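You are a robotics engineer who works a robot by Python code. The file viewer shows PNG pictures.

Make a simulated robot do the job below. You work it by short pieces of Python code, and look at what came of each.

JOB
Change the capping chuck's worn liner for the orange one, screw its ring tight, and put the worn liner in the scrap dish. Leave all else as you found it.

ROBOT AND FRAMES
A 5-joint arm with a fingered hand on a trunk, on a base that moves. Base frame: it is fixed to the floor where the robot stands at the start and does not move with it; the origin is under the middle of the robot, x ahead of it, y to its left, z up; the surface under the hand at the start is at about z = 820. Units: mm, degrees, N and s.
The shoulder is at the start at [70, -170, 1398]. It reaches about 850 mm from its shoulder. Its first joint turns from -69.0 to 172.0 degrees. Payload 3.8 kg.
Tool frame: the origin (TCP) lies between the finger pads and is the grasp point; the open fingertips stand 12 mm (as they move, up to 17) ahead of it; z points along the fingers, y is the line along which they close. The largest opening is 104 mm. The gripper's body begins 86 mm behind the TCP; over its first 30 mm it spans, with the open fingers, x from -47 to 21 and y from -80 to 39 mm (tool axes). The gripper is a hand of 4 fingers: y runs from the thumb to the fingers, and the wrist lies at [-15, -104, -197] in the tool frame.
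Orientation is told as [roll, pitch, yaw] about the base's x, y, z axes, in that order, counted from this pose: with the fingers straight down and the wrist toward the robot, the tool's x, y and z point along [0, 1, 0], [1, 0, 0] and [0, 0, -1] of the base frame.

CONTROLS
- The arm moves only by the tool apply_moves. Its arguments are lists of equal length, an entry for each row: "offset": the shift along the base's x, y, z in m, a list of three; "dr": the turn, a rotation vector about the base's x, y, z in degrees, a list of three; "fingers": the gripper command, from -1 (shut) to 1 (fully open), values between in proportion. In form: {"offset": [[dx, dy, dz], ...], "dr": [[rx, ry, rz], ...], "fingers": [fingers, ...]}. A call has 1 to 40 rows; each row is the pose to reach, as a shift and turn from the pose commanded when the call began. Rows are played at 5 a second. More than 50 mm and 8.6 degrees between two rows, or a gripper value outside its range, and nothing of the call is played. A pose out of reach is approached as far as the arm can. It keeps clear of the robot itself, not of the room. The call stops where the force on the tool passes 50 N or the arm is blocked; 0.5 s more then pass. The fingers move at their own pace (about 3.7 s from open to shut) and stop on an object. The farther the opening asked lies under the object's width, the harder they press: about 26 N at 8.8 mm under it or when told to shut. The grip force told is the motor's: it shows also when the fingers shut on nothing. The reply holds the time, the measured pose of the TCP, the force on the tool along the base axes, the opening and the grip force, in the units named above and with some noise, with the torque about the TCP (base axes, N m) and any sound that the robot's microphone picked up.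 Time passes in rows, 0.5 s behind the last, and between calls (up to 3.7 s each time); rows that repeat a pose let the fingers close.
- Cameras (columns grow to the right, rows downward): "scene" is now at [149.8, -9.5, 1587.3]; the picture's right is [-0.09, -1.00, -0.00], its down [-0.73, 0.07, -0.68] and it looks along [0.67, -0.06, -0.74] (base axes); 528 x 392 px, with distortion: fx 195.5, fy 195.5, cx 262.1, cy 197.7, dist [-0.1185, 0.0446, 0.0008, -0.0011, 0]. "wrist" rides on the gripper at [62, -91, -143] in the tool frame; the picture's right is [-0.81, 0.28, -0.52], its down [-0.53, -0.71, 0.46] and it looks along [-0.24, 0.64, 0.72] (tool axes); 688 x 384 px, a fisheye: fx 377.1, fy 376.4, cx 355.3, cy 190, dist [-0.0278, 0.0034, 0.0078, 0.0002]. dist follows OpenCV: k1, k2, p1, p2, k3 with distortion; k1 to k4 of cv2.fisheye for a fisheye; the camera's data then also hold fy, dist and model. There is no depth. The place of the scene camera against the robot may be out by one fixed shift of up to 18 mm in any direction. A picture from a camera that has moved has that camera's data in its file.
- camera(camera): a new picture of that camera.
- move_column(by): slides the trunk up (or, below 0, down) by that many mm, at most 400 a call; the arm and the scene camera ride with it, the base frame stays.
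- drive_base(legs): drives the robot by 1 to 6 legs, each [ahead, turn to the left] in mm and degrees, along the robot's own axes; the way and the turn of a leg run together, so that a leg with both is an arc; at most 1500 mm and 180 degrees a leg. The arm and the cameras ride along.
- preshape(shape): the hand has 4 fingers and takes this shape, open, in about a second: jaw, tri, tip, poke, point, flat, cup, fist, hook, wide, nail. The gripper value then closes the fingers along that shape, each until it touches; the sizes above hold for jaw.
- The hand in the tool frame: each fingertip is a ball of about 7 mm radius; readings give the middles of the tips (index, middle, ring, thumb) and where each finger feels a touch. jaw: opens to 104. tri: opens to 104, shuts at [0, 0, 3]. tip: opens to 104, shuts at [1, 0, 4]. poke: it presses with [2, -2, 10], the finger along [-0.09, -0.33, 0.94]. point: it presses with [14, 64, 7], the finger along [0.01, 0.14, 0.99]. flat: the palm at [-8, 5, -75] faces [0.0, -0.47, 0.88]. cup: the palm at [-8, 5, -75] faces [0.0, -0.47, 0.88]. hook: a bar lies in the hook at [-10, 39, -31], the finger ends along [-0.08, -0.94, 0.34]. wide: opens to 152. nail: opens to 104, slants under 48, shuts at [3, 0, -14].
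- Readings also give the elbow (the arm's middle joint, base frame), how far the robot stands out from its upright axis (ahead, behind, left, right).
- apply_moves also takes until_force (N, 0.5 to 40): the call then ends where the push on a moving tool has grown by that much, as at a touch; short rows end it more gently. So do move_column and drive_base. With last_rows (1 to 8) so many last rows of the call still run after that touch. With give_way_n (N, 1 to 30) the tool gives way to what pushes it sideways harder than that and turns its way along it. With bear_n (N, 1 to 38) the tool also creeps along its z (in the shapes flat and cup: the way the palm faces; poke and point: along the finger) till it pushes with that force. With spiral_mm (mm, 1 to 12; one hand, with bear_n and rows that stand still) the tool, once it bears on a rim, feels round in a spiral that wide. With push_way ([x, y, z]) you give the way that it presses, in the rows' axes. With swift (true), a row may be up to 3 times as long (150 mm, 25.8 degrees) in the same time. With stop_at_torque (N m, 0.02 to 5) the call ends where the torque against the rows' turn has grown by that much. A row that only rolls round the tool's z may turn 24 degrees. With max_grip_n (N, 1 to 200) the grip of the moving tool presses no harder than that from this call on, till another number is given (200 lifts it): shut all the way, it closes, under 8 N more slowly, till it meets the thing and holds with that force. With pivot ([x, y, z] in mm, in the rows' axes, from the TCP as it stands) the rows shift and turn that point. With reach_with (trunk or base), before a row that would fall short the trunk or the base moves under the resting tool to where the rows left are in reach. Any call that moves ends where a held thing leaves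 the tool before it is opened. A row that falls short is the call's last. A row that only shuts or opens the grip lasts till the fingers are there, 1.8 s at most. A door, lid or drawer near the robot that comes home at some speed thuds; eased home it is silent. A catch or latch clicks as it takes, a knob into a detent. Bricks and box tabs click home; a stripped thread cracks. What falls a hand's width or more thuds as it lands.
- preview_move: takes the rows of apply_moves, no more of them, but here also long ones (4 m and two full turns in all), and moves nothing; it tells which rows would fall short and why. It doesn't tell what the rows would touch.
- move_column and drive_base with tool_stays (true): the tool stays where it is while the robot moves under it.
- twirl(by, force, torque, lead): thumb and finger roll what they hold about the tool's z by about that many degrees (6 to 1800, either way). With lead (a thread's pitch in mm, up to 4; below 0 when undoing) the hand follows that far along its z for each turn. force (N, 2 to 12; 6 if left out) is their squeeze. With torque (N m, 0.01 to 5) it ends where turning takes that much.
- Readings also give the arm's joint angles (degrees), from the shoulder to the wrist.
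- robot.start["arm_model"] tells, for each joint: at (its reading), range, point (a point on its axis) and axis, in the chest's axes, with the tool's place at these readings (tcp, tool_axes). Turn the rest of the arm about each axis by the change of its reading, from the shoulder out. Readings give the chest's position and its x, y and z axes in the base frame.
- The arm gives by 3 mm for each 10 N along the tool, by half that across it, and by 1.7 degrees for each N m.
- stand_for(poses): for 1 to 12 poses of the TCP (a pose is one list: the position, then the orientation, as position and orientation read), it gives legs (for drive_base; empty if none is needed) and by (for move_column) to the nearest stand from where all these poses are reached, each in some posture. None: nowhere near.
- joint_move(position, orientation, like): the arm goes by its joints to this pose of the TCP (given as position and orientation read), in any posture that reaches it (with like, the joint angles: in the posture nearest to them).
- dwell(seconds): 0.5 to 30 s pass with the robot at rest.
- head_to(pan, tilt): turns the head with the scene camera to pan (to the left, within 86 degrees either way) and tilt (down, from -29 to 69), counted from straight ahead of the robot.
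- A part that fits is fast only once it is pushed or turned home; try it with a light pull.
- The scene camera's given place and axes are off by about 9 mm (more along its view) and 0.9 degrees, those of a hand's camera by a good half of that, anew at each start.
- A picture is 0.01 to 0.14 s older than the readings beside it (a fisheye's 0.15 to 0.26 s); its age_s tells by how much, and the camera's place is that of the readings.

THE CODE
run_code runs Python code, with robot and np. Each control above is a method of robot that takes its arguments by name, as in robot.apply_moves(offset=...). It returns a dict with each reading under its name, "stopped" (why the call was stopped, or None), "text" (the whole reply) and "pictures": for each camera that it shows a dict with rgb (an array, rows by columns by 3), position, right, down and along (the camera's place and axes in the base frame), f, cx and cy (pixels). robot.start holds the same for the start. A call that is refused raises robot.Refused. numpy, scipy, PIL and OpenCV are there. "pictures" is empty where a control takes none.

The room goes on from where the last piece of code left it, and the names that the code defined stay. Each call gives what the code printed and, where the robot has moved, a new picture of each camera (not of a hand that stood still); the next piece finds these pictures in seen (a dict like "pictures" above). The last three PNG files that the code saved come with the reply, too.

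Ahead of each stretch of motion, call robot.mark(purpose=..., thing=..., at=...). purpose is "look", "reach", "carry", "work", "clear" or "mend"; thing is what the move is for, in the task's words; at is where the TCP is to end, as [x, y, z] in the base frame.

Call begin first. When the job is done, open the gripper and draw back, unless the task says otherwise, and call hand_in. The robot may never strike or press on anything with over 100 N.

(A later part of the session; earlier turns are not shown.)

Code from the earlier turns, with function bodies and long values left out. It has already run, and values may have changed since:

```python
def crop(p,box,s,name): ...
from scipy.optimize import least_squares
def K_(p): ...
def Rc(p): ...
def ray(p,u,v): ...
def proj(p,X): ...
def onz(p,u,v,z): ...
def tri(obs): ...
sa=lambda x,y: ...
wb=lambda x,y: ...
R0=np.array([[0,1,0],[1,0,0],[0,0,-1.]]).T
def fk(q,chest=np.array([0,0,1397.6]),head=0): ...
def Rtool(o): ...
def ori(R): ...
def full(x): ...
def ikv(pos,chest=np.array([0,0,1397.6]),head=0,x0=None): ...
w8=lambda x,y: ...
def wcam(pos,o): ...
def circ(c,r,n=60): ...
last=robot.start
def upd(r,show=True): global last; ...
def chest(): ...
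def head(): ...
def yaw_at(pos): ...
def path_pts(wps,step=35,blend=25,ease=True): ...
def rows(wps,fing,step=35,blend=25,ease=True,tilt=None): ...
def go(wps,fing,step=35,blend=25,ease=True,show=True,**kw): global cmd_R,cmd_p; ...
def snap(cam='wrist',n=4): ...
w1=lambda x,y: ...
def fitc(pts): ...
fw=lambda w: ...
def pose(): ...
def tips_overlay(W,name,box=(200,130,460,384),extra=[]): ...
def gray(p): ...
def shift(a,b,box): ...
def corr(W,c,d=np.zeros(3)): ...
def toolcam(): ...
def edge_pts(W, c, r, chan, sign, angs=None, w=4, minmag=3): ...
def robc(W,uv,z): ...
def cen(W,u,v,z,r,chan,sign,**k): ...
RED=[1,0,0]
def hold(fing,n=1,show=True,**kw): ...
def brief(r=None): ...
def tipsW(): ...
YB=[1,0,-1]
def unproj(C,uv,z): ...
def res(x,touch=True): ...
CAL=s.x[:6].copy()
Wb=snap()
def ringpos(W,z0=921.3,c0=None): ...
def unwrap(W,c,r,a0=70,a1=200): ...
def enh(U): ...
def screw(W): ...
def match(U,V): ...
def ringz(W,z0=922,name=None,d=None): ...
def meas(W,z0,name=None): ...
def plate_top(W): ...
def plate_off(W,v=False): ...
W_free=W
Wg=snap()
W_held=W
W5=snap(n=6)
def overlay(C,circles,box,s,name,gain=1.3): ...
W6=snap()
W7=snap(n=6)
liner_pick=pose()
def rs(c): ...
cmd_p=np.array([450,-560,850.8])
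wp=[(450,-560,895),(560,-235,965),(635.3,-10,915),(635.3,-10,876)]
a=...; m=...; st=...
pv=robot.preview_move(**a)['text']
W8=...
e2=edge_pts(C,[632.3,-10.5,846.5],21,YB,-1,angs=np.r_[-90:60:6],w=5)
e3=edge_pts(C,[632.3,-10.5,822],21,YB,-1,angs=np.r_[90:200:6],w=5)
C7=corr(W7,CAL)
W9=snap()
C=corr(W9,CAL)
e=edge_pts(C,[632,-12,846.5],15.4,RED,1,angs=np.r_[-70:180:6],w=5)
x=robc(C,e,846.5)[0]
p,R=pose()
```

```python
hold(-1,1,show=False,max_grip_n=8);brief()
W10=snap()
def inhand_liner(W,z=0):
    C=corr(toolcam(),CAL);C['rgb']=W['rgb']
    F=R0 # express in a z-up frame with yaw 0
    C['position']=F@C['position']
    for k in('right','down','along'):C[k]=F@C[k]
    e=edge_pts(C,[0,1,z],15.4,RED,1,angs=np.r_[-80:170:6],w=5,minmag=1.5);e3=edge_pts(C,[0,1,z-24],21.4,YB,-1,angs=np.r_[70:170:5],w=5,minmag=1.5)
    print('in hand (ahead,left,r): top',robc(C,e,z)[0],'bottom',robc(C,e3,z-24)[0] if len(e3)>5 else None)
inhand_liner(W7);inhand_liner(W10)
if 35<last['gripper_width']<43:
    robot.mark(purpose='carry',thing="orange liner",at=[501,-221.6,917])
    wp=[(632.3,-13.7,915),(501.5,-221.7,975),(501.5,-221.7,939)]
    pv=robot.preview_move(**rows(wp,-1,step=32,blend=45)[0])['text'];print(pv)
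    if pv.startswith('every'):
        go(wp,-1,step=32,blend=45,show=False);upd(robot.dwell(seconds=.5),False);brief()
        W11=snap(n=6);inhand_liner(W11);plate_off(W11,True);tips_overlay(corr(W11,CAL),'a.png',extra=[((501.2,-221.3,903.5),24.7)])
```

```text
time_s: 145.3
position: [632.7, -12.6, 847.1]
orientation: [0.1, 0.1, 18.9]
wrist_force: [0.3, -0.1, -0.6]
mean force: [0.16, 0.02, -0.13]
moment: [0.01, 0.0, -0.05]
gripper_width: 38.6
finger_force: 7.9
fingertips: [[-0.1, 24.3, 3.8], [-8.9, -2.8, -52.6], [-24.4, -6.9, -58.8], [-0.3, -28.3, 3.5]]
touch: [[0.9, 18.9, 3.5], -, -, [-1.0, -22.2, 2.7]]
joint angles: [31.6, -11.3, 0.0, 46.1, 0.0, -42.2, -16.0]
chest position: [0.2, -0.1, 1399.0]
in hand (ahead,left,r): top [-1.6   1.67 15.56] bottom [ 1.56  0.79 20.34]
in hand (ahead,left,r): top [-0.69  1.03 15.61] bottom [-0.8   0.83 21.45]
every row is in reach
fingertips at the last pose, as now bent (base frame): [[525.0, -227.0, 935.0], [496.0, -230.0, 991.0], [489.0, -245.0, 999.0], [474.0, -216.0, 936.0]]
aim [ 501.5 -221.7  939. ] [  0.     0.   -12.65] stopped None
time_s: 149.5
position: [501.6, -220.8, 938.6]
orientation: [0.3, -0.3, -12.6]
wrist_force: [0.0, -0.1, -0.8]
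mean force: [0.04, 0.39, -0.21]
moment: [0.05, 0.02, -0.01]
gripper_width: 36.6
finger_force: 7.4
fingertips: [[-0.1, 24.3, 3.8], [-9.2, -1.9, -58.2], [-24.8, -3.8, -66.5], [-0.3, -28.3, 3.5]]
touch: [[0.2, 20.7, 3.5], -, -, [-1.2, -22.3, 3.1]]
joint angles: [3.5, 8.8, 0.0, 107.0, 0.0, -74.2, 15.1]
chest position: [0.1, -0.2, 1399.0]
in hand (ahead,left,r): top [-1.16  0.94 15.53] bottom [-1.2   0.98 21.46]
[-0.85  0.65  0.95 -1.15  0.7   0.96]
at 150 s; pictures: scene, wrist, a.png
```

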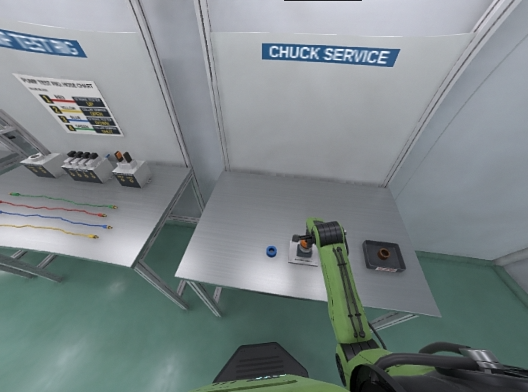

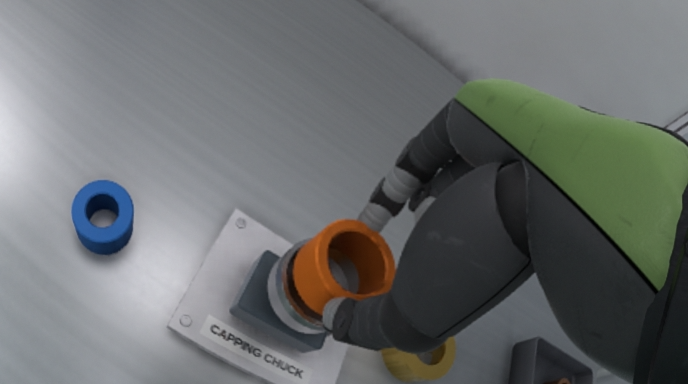

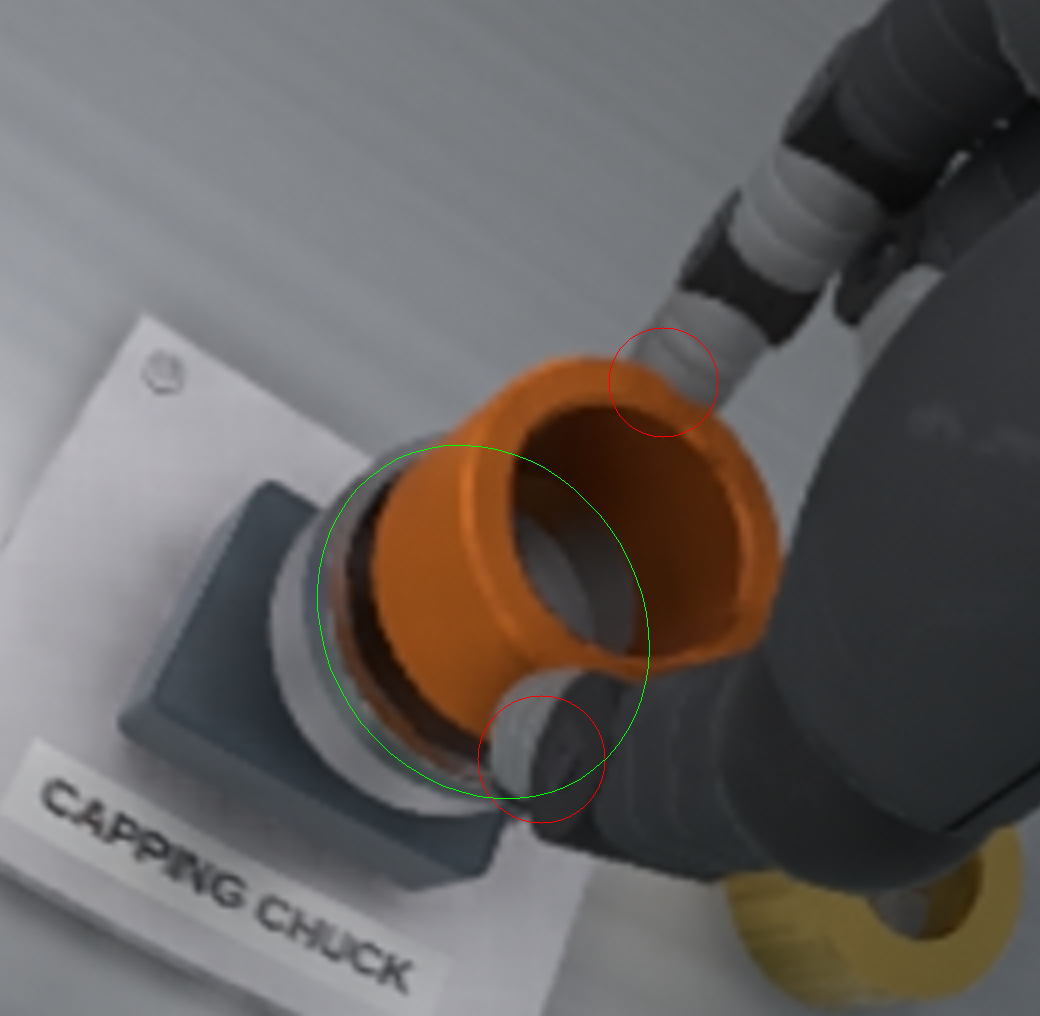

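```python
def flange(W,v=True):
    C=corr(W,CAL);e=edge_pts(C,[502,-222,891.6],29.75,RED,-1,angs=np.arange(85,185,3),w=4,minmag=2);X=unproj(C,e,891.6)[:,:2]
    s=least_squares(lambda x:np.linalg.norm(X-x,axis=1)-29.75,[502,-222],loss='cauchy',f_scale=.2);return s.x
for n_,W_ in(('Wb',Wb),('Wfree',W_free),('Wg',Wg),('W7',W7),('W11',W11)):print(n_,flange(W_),plate_off(W_))
C=corr(W11,CAL);zt=C['position'][2]-(R0@corr(toolcam(),CAL)['position'])[2];print(zt)
e=edge_pts(C,[500.5,-220,zt],15.4,RED,1,angs=np.r_[-90:160:6],w=5,minmag=1.5);e3=edge_pts(C,[500.5,-220,zt-24],21.4,YB,-1,angs=np.r_[60:160:5],w=4,minmag=1.5)
print(robc(C,e,zt),robc(C,e3,zt-24))
e=edge_pts(C,[502.5,-222.5,903.5],22.3,RED,1,angs=np.r_[60:190:4],w=3,minmag=1.5)
for z in(901,902,903,904):print(z,robc(C,e,z))
# socket rim from the close view
C5=corr(W5,CAL);q4=lambda L:[(x/4-.5,y/4-.5) for x,y in L]
ri=q4([(0,880),(100,887),(200,868),(300,815),(400,728),(480,615),(512,500),(508,420)]);ro=q4([(0,928),(100,936),(200,918),(300,878),(400,800),(500,660),(548,520),(540,400)])
for z in(901,902,903,904):print(z,fitc(unproj(C5,ri,z)),fitc(unproj(C5,ro,z)))
lt=q4([(0,722),(100,712),(200,682),(300,622),(400,515),(470,390),(480,280),(420,165),(300,95),(180,76),(50,97)])
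for z in(916,917,918):print(z,fitc(unproj(C5,lt,z)))
crop(W11,(255,210,405,345),7,'a.png')
```

```text
Wb [ 501.47 -222.71] [0.02 0.05 0.  ]
Wfree [ 501.79 -222.83] [-0.72 -0.07  0.  ]
Wg [ 502.93 -222.1 ] [-0.73 -0.12  0.  ]
W7 [ 502.65 -221.91] [-0.1   0.43  0.  ]
W11 [ 503.26 -223.16] [-1.    0.68  0.  ]
939.7155624711309
(array([ 501.66, -220.5 ,   15.54]), np.float64(0.14104044220361445), 42) (array([ 501.73, -220.57,   21.6 ]), np.float64(0.048739276095771444), 20)
901 (array([ 504.79, -224.41,   23.44]), np.float64(0.10994611627717887), 31)
902 (array([ 504.37, -223.94,   23.31]), np.float64(0.10943892903322805), 31)
903 (array([ 503.95, -223.48,   23.18]), np.float64(0.10893085570355154), 31)
904 (array([ 503.54, -223.02,   23.04]), np.float64(0.10842226948665612), 31)
901 (array([ 505.55, -219.06]), np.float64(24.95), np.float64(0.1)) (array([ 504.88, -219.68]), np.float64(26.83), np.float64(0.14))
902 (array([ 504.84, -219.46]), np.float64(24.61), np.float64(0.1)) (array([ 504.18, -220.07]), np.float64(26.47), np.float64(0.14))
903 (array([ 504.13, -219.87]), np.float64(24.28), np.float64(0.1)) (array([ 503.48, -220.47]), np.float64(26.11), np.float64(0.13))
904 (array([ 503.43, -220.27]), np.float64(23.95), np.float64(0.1)) (array([ 502.78, -220.86]), np.float64(25.76), np.float64(0.13))
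916 (array([ 503.01, -220.67]), np.float64(20.98), np.float64(0.13))
917 (array([ 502.16, -221.14]), np.float64(20.63), np.float64(0.13))
918 (array([ 501.32, -221.62]), np.float64(20.28), np.float64(0.13))
at 150 s; pictures: a.png
```

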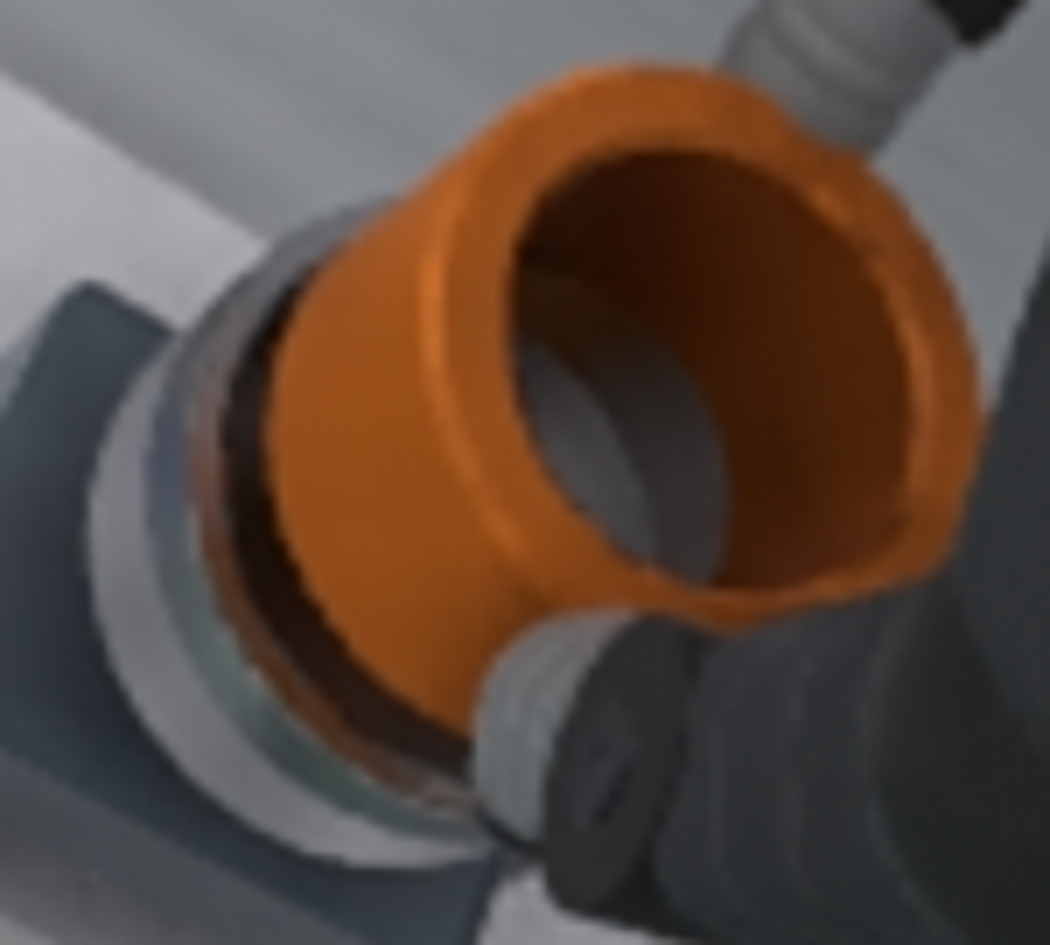

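```python
robot.mark(purpose='carry',thing="orange liner",at=[502,-222.5,917])
go([(502.2,-222.6,933),(502.2,-222.5,911)],-1,step=3,blend=3,ease=False,show=False,until_force=4);brief()
W12=snap();inhand_liner(W12);print(flange(W12));crop(W12,(255,200,415,355),6,'a.png');crop(W7,(255,200,415,355),6,'b.png')
```

```text
aim [ 502.2 -222.5  911. ] [  0.     0.   -12.02] stopped stopped in row 10: the force on the tool changed by as much as was asked; the commanded pose now lies on the row's line, as far along as the tool got
time_s: 152.2
position: [501.9, -222.3, 916.0]
orientation: [0.2, -0.3, -12.1]
wrist_force: [-0.1, -0.1, 2.2]
moment: [0.01, 0.04, 0.0]
gripper_width: 36.4
finger_force: 7.8
fingertips: [[-0.1, 24.3, 3.8], [-9.2, -1.9, -58.2], [-24.8, -3.8, -66.5], [-0.3, -28.3, 3.5]]
touch: [[0.3, 20.1, 3.7], -, -, [-0.5, -22.1, 3.4]]
joint angles: [2.7, 8.6, 0.0, 103.2, 0.0, -69.5, 14.6]
chest position: [-0.2, -0.1, 1398.9]
stopped in row 10: the force on the tool changed by as much as was asked; the commanded pose now lies on the row's line, as far along as the tool got
in hand (ahead,left,r): top [-1.06  0.9  15.52] bottom [ 1.04  0.5  20.1 ]
[ 502.64 -222.2 ]
at 152 s; pictures: scene, wrist, a.png, b.png
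```

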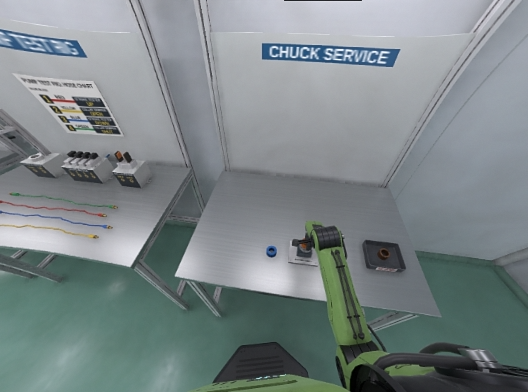

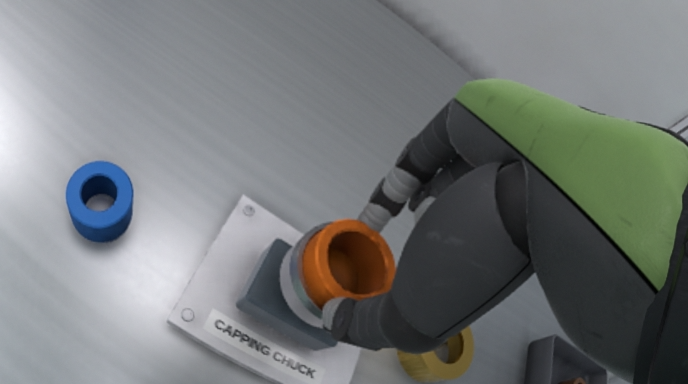

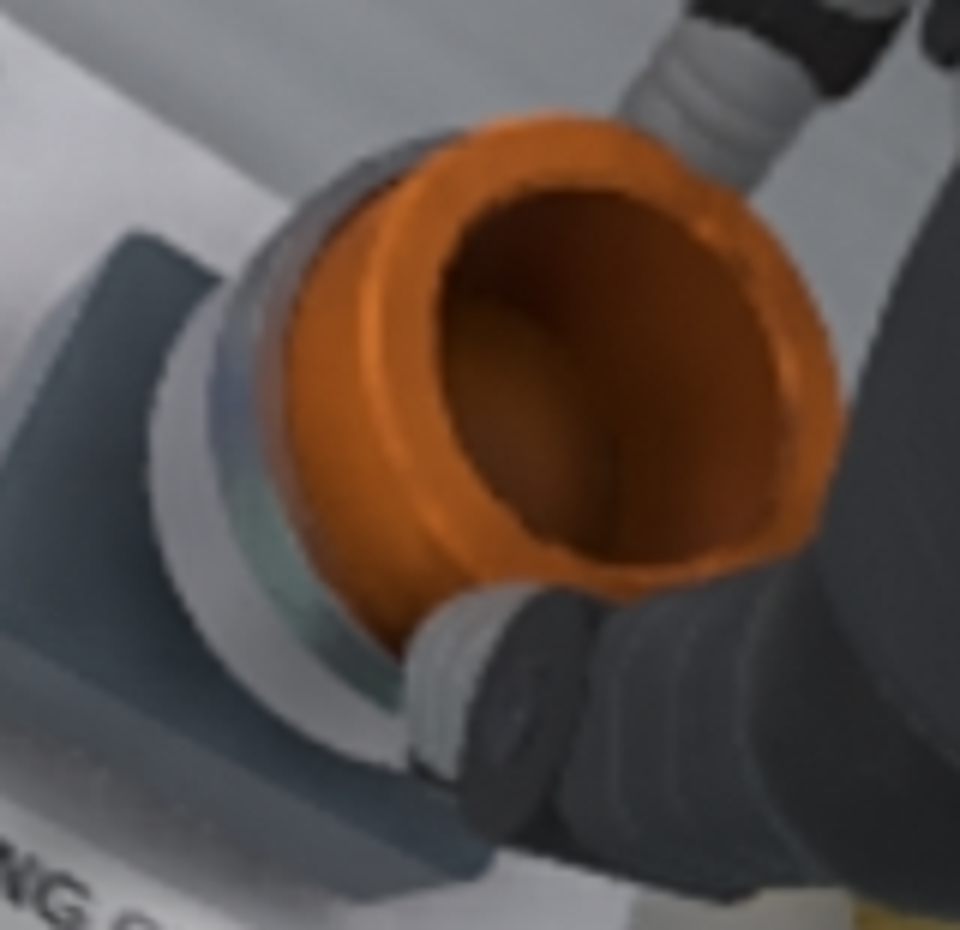

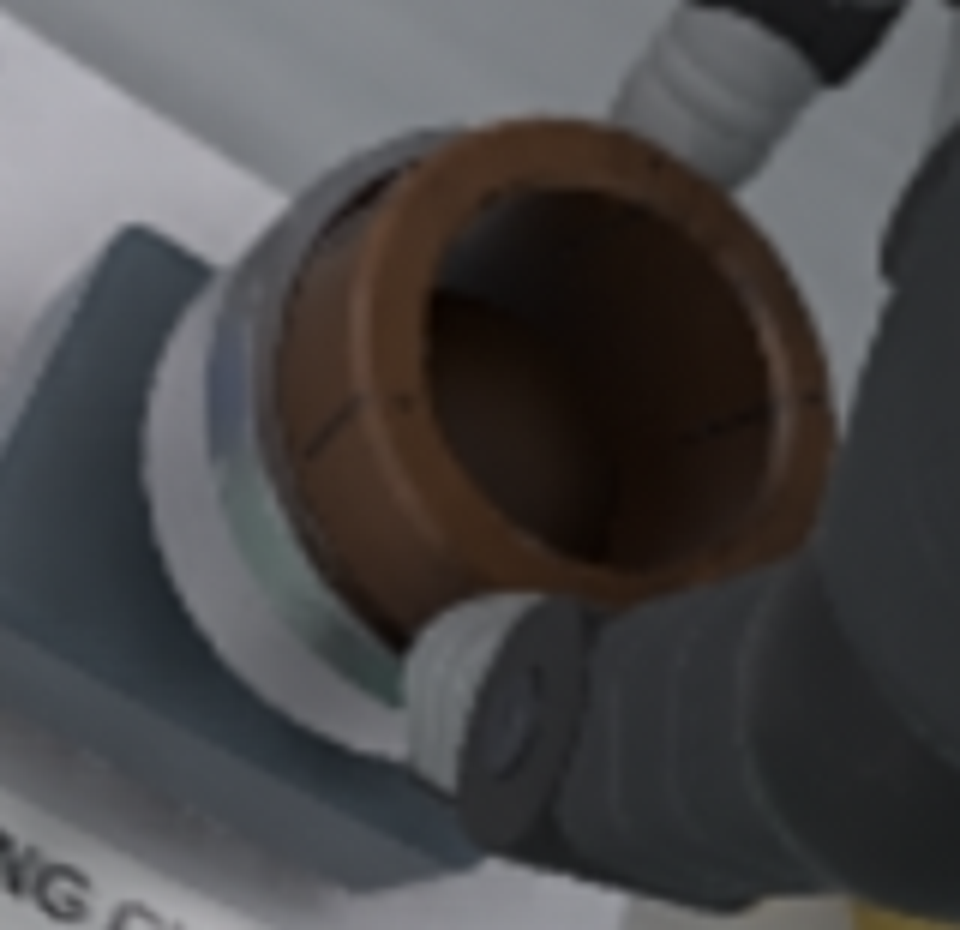

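```python
def handcam(W):
    C=corr(toolcam(),CAL);C['rgb']=W['rgb'];C['position']=R0@C['position']
    for k in('right','down','along'):C[k]=R0@C[k]
    return C
def inhand_ring(W,z=7.3):
    C=handcam(W)
    e=edge_pts(C,[0,0,z],17.6,[0,1,0],1,angs=np.r_[-40:170:5],w=5,minmag=1.5);e3=edge_pts(C,[0,0,z-27.4],29.75,YB,-1,angs=np.r_[80:180:4],w=5,minmag=1.5)
    e2=edge_pts(C,[0,0,z],29.75,YB,-1,angs=np.r_[-30:60:4],w=5,minmag=1.5)
    o=[]
    for E_,z_,r_ in((e,z,17.6),(e2,z,29.75),(e3,z-27.4,29.75)):
        X=unproj(C,E_,z_)[:,:2];o.append(least_squares(lambda x:np.linalg.norm(X-x,axis=1)-r_,[0,0],loss='cauchy',f_scale=.2).x)
    print('ring in hand (ahead,left): hole',o[0],'top',o[1],'bottom',o[2]);return o
for W_ in(Wg,W_held,W5,W6):inhand_ring(W_)
cmd_p=np.array([502.2,-222.5,916]);cmd_R=Rtool([0,0,-12.12])
robot.mark(purpose='clear',thing="orange liner",at=[502,-222.5,945])
hold(fw(72),1,show=False);brief();W13=snap();crop(W13,(255,200,415,355),6,'b.png')
robot.mark(purpose='reach',thing="chuck's ring",at=[494.6,-345,840.5])
wp=[(502.2,-222.5,956),(494.7,-345.2,945),(494.7,-345.2,868)]
go(wp,fw(72),step=30,blend=35,show=False);brief()
W14=snap();tips_overlay(corr(W14,CAL),'a.png',extra=[((494.3,-345,848),29.75)])
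```

```text
ring in hand (ahead,left): hole [0.35 0.03] top [0.32 0.17] bottom [0.91 0.  ]
ring in hand (ahead,left): hole [ 0.31 -0.11] top [ 0.38 -0.05] bottom [ 0.49 -0.19]
ring in hand (ahead,left): hole [ 0.42 -0.49] top [ 0.43 -0.58] bottom [ 0.85 -0.72]
ring in hand (ahead,left): hole [ 0.46 -0.42] top [ 0.45 -0.38] bottom [ 0.89 -0.61]
time_s: 154.4
position: [502.4, -222.4, 917.5]
orientation: [0.2, -0.3, -12.2]
wrist_force: [-0.5, 0.4, 0.0]
mean force: [-0.05, -0.08, 0.45]
moment: [0.0, 0.0, -0.05]
gripper_width: 72.7
finger_force: 0.0
fingertips: [[-1.1, 43.5, 3.6], [-8.3, -4.3, -47.7], [-24.9, -7.3, -54.6], [0.6, -44.7, 2.7]]
joint angles: [2.5, 8.7, 0.0, 103.3, 0.0, -69.4, 14.7]
chest position: [0.1, -0.2, 1399.0]
aim [ 494.7 -345.2  868. ] [  0.     0.   -31.71] stopped None
time_s: 157.1
position: [494.7, -345.8, 867.3]
orientation: [-0.1, 0.2, -31.6]
wrist_force: [-0.4, -0.2, -1.4]
moment: [0.0, 0.01, 0.01]
gripper_width: 72.7
finger_force: 0.0
fingertips: [[-1.1, 43.5, 3.6], [-8.3, -4.3, -47.7], [-24.9, -7.3, -54.6], [0.6, -44.7, 2.7]]
joint angles: [2.6, 21.0, 0.0, 89.3, 0.0, -61.1, 36.4]
chest position: [0.2, -0.3, 1399.0]
at 157 s; pictures: scene, wrist, b.png, a.png
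```

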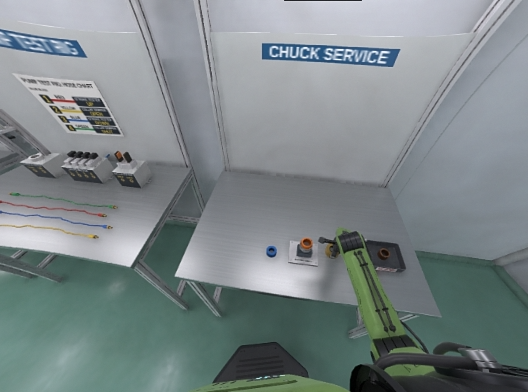

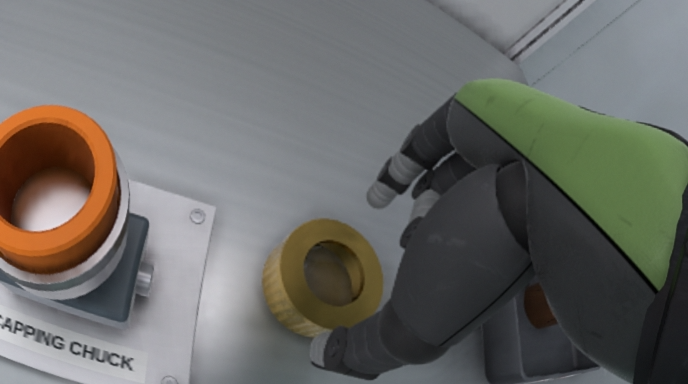

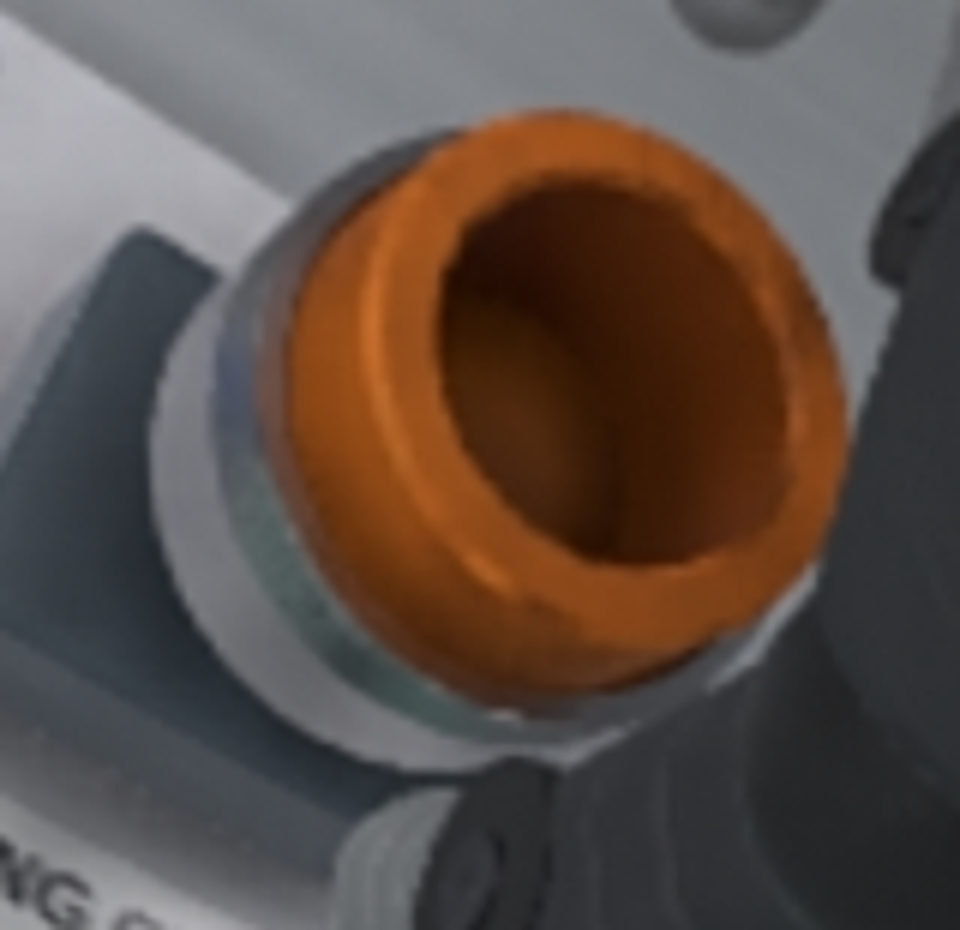

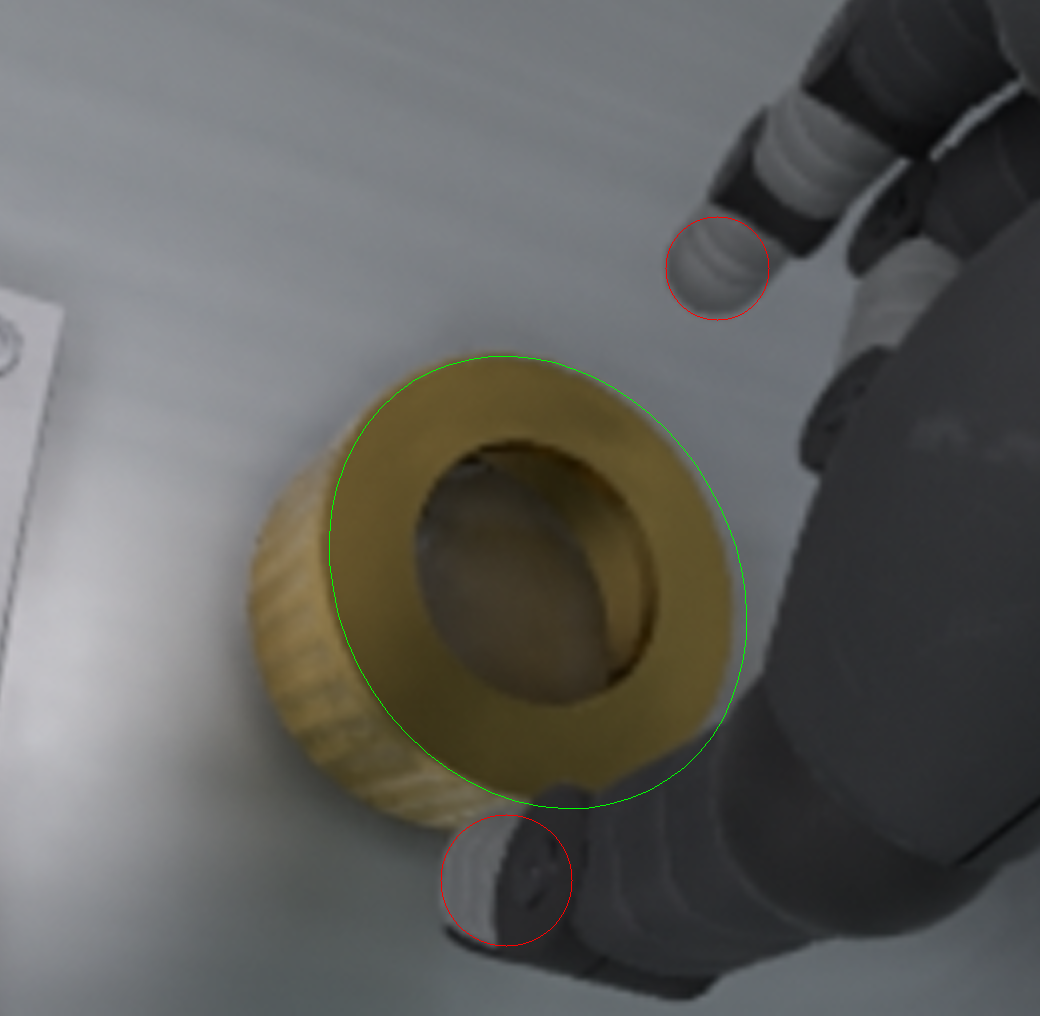

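```python
robot.mark(purpose='reach',thing="chuck's ring",at=[494.7,-345.2,838])
go([(494.8,-345.0,838.3)],fw(72),step=14,show=False);brief()
hold(-1,1,show=False,max_grip_n=10);brief()
W15=snap();ring_grip_z=last['position'][2];dzr=7.3+840.4-ring_grip_z;inhand_ring(W15,dzr)
if 49<last['gripper_width']<58:
    robot.mark(purpose='carry',thing="chuck's ring",at=[502,-221.7,917])
    wp=[(494.8,-345,958),(501.9,-221.9,975),(501.9,-221.9,943)]
    go(wp,-1,step=30,blend=35,show=False);upd(robot.dwell(seconds=.5),False);brief()
    W16=snap(n=6);inhand_ring(W16,dzr);print(flange(W16),plate_off(W16,True));crop(W16,(230,170,430,384),5,'a.png')
```

```text
aim [ 494.8 -345.   838.3] [  0.     0.   -29.67] stopped None
time_s: 158.4
position: [494.1, -345.4, 838.3]
orientation: [0.1, 0.1, -29.6]
wrist_force: [0.3, 0.4, -0.1]
moment: [0.02, -0.02, -0.01]
gripper_width: 72.7
finger_force: 0.0
fingertips: [[-1.1, 43.5, 3.6], [-8.3, -4.3, -47.7], [-24.9, -7.3, -54.6], [0.6, -44.7, 2.7]]
joint angles: [2.9, 19.9, 0.0, 83.1, 0.0, -54.3, 34.4]
chest position: [0.0, -0.3, 1399.0]
time_s: 160.1
position: [494.0, -345.7, 837.8]
orientation: [0.1, 0.1, -29.6]
wrist_force: [0.8, 0.1, -0.5]
mean force: [0.16, -0.03, -0.12]
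moment: [0.02, 0.02, 0.01]
gripper_width: 52.5
finger_force: 9.9
fingertips: [[0.3, 32.8, 4.0], [-8.5, -4.4, -53.3], [-24.6, -6.7, -60.4], [-0.2, -34.5, 3.3]]
touch: [[0.4, 28.6, 3.5], -, -, [-0.8, -29.1, 2.5]]
joint angles: [2.9, 19.9, 0.0, 83.0, 0.0, -54.2, 34.4]
chest position: [0.2, -0.3, 1399.0]
ring in hand (ahead,left): hole [0.35 0.85] top [0.3  0.99] bottom [0.79 0.7 ]
aim [ 501.9 -221.9  943. ] [  0.     0.   -12.76] stopped None
time_s: 163.7
position: [501.8, -221.8, 941.7]
orientation: [-0.1, 0.0, -12.6]
wrist_force: [-0.9, 0.8, -1.8]
mean force: [0.09, -0.16, -1.6]
moment: [0.01, 0.01, -0.01]
gripper_width: 52.0
finger_force: 9.7
fingertips: [[1.1, 32.1, 4.1], [-8.2, -3.5, -57.4], [-25.2, -4.2, -65.1], [-1.9, -34.3, 2.9]]
touch: [[0.8, 30.0, 3.9], -, -, [-0.5, -29.0, 2.8]]
joint angles: [3.6, 9.0, 0.0, 107.6, 0.0, -75.1, 14.9]
chest position: [0.4, -0.3, 1399.0]
ring in hand (ahead,left): hole [0.33 0.93] top [0.28 0.97] bottom [-1.06  0.79]
[-0.6  -1.4   0.95 -1.35 -1.35  0.96]
[ 502.71 -221.59] [-0.97 -1.38  0.  ]
at 164 s; pictures: scene, wrist, a.png
```

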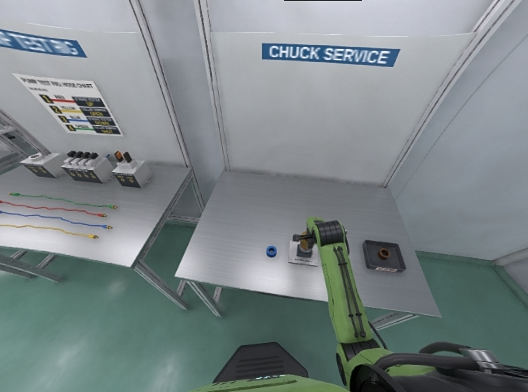

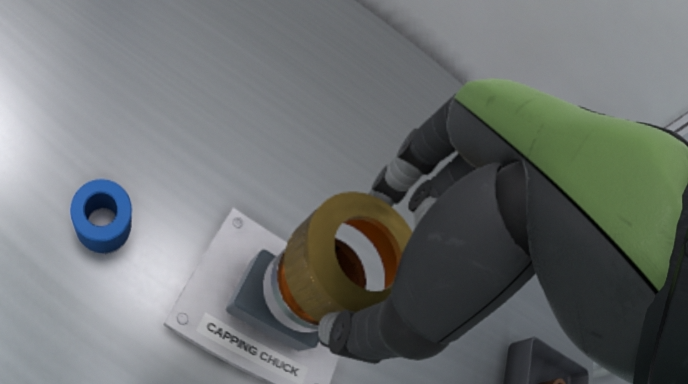

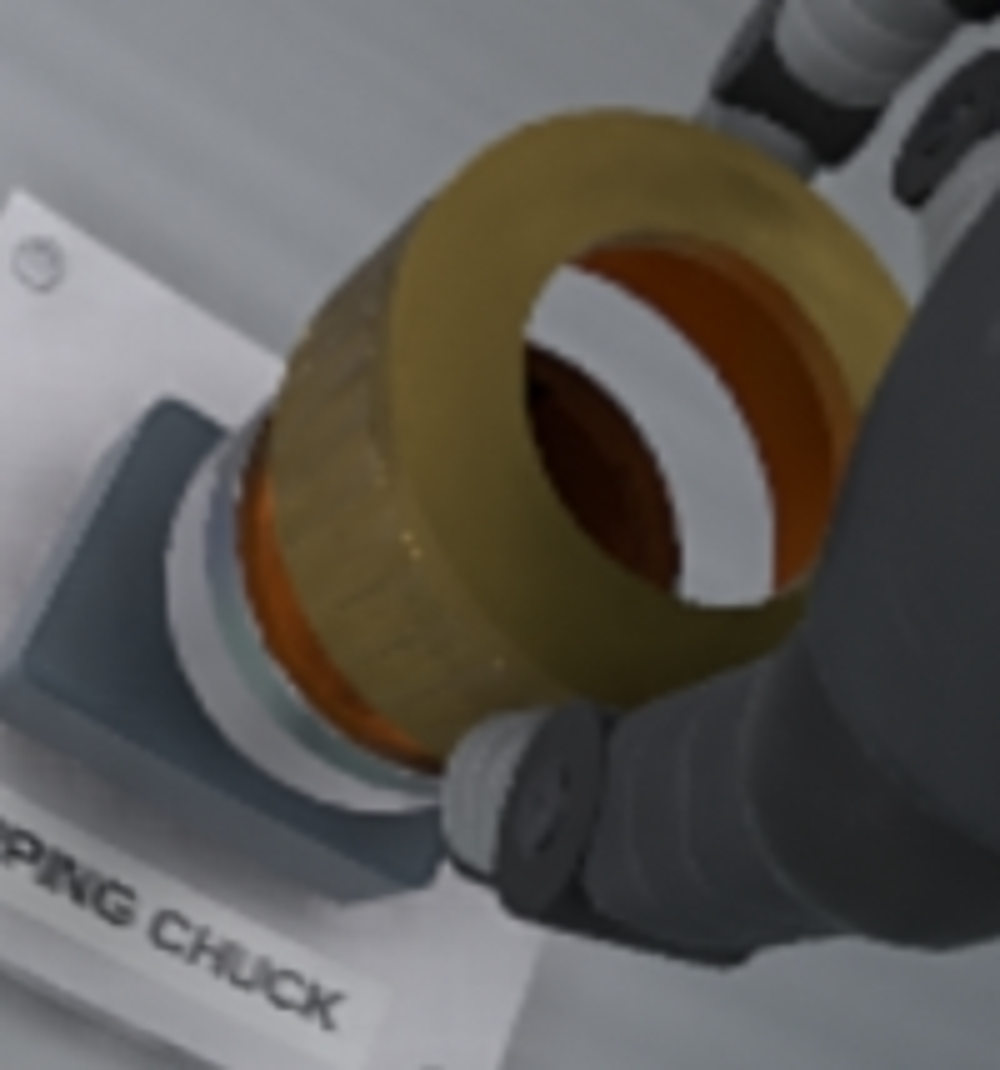

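```python
def hand2world(W,x):
    C=corr(W,CAL);H=handcam(W);return C['position']+Rc(C)@Rc(H).T@(np.array(x)-H['position'])
a=hand2world(Wg,[0.35,0.1,7.3]);b=hand2world(W16,[0.3,0.95,dzr]);c=hand2world(W_held,[0.35,-0.1,7.3])
print(a,a[:2]-flange(Wg));print(b,b[:2]-flange(W16));print(c,c[:2]-flange(W_held),'threaded',np.array([501.82,-222.24])+.15*.7-flange(Wb))
print(hand2world(W16,[0,0,0]),last['position'])
```

```text
[ 502.08 -221.5   927.64] [-0.85  0.61]
[ 502.6  -220.54  951.63] [-0.11  1.05]
[ 500.45 -221.88  944.87] [-1.35  0.69] threaded [0.46 0.58]
[ 502.12 -221.4   941.73] [501.8, -221.8, 941.7]
at 164 s; pictures: none, as the robot has not moved
```

```python
robot.mark(purpose='carry',thing="chuck's ring",at=[502,-222.2,917])
go([(502.1,-222.2,936),(502.1,-222.2,912)],-1,step=3,blend=3,ease=False,show=False,until_force=4);brief()
W17=snap();inhand_ring(W17,dzr);meas(W17,927.2,'a.png')
```

```text
aim [ 502.1 -222.2  912. ] [  0.     0.   -11.98] stopped stopped in row 11: the force on the tool changed by as much as was asked; the commanded pose now lies on the row's line, as far along as the tool got
time_s: 166.5
position: [502.0, -222.8, 916.5]
orientation: [0.0, 0.0, -12.0]
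wrist_force: [0.6, -0.8, -0.3]
moment: [-0.03, 0.02, 0.04]
gripper_width: 51.8
finger_force: 9.9
fingertips: [[1.1, 32.1, 4.1], [-8.2, -3.5, -57.4], [-25.2, -4.2, -65.1], [0.0, -34.9, 3.8]]
touch: [[0.0, 27.9, 3.8], -, -, [1.2, -30.7, 3.1]]
joint angles: [2.8, 8.7, 0.0, 103.2, 0.0, -70.0, 14.4]
chest position: [-0.2, -0.2, 1399.0]
stopped in row 11: the force on the tool changed by as much as was asked; the commanded pose now lies on the row's line, as far along as the tool got
ring in hand (ahead,left): hole [0.   1.01] top [0.03 1.2 ] bottom [0.35 1.13]
top [926.75   0.22] bottom [899.74   0.48] flange [891.72   0.73] liner [918.29   0.99] | top-flange 35.02 bottom-flange 8.01 top-liner 8.46
at 166 s; pictures: scene, wrist, a.png
```

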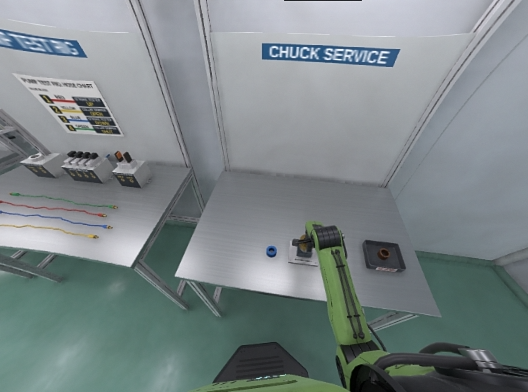

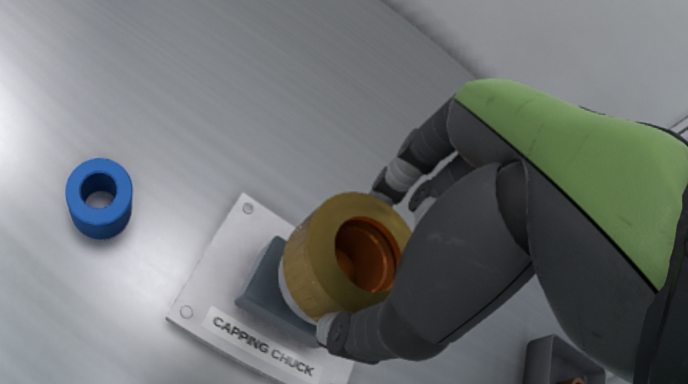

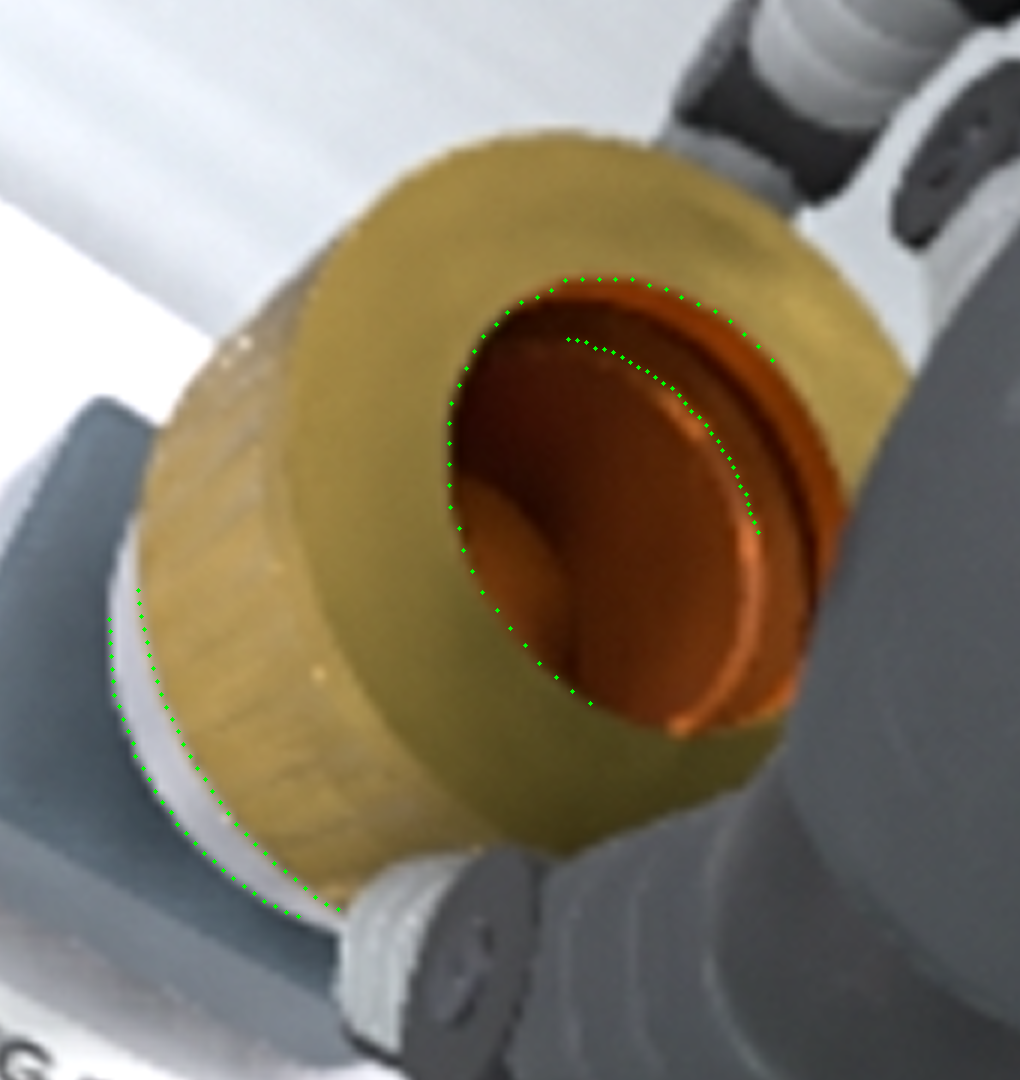

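```python
robot.mark(purpose='work',thing="chuck's ring",at=[502,-222.3,916.5])
tot2=0;z=926.8
r=upd(robot.twirl(by=180,force=8),False);brief();tot2+=r['fingers rolled']
W=snap();z,_,g=meas(W,z-1,'a.png')
```

```text
time_s: 179.2
position: [502.3, -223.0, 916.7]
orientation: [0.0, 0.0, -12.0]
wrist_force: [-1.5, -0.4, -0.5]
moment: [-0.03, 0.02, -0.01]
gripper_width: 66.7
finger_force: 0.0
fingertips: [[10.3, 36.3, 4.1], [-8.8, -2.6, -50.4], [-25.7, -5.4, -59.4], [-9.1, -37.7, 3.0]]
joint angles: [2.8, 8.7, 0.0, 103.3, 0.0, -70.1, 14.5]
chest position: [0.2, -0.2, 1399.0]
fingers rolled: 178.0
strokes: 6
top [925.39   0.48] bottom [898.4    0.57] flange [891.77   1.25] liner [918.25   1.19] | top-flange 33.62 bottom-flange 6.63 top-liner 7.14
at 179 s; pictures: scene, wrist, a.png
```

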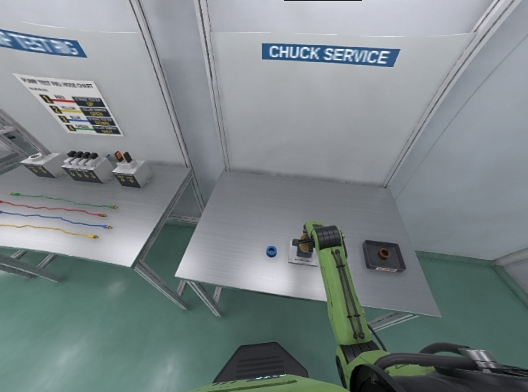

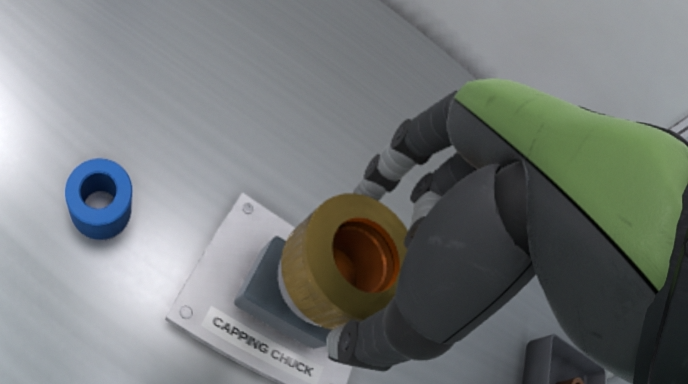

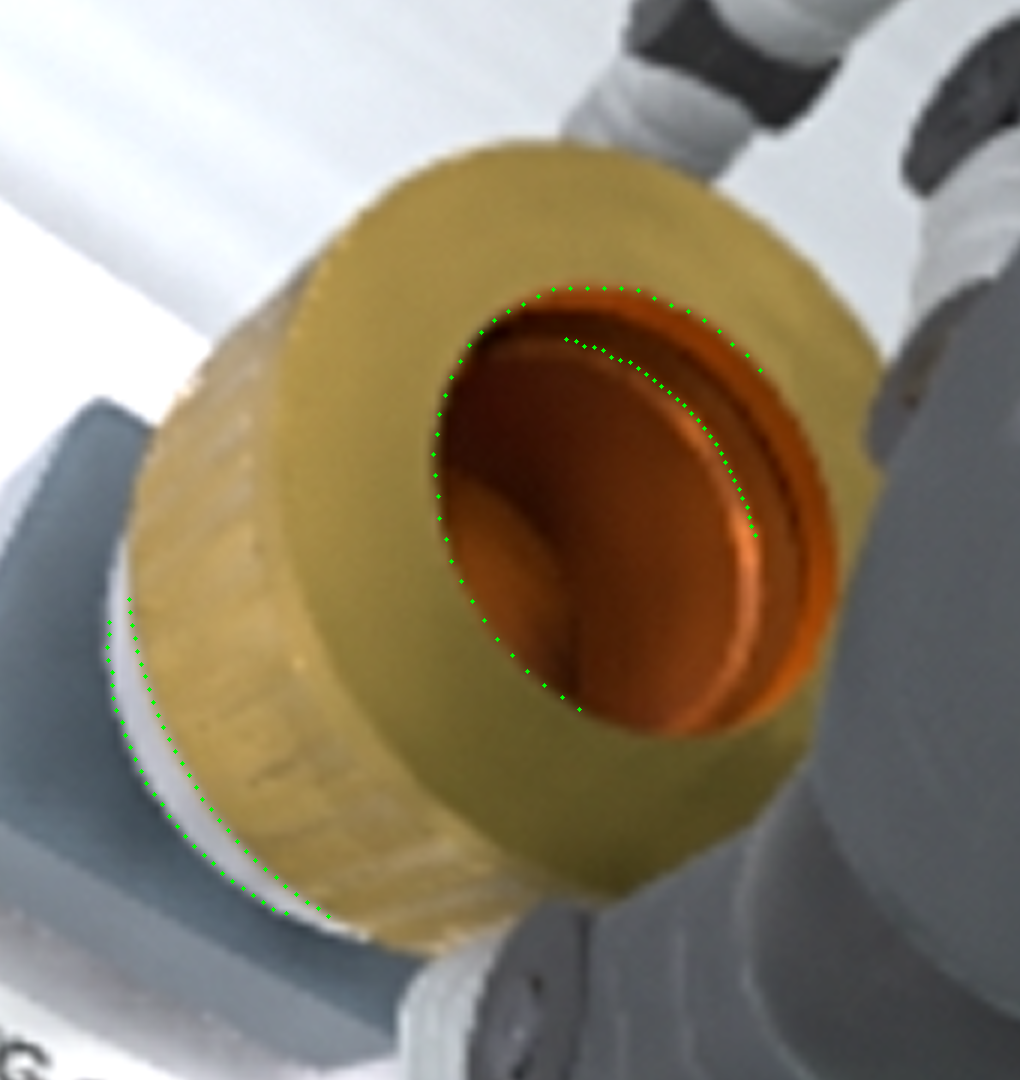

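```python
for by in(300,210):
    r=upd(robot.twirl(by=by,force=8),False);brief();tot2+=r['fingers rolled']
    W=snap();z,_,g=meas(W,z-by/130,'a.png')
    if r['stopped'] or r['fingers rolled']<by-20:break
```

```text
time_s: 202.0
position: [502.5, -223.2, 916.2]
orientation: [0.0, 0.0, -12.0]
wrist_force: [0.1, 0.9, -0.8]
mean force: [0.22, -0.01, 0.18]
moment: [0.01, -0.03, 0.03]
gripper_width: 67.5
finger_force: 0.1
fingertips: [[6.9, 36.8, 4.0], [-8.8, -2.6, -50.4], [-25.7, -5.4, -59.4], [-6.9, -40.0, 2.8]]
joint angles: [2.9, 8.7, 0.0, 103.2, 0.0, -70.0, 14.5]
chest position: [0.1, -0.2, 1399.0]
fingers rolled: 297.0
strokes: 10
top [923.46   0.21] bottom [896.21   0.33] flange [891.88   0.82] liner [918.66   0.97] | top-flange 31.58 bottom-flange 4.32 top-liner 4.80
time_s: 220.9
position: [502.4, -223.1, 916.2]
orientation: [0.0, 0.1, -12.0]
wrist_force: [0.5, -0.3, 0.0]
mean force: [0.37, -0.33, -0.11]
moment: [-0.01, 0.0, 0.03]
gripper_width: 73.3
finger_force: 0.1
fingertips: [[10.0, 34.6, 5.4], [-8.5, -4.2, -51.3], [-24.1, -6.2, -59.1], [-11.2, -37.2, 3.5]]
joint angles: [2.9, 8.7, 0.0, 103.2, 0.0, -70.0, 14.5]
chest position: [0.1, -0.1, 1399.0]
fingers rolled: 211.0
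strokes: 8
top [921.81   0.2 ] bottom [894.51   0.24] flange [891.82   0.63] liner [918.64   0.94] | top-flange 29.99 bottom-flange 2.69 top-liner 3.17
at 221 s; pictures: scene, wrist, a.png
```

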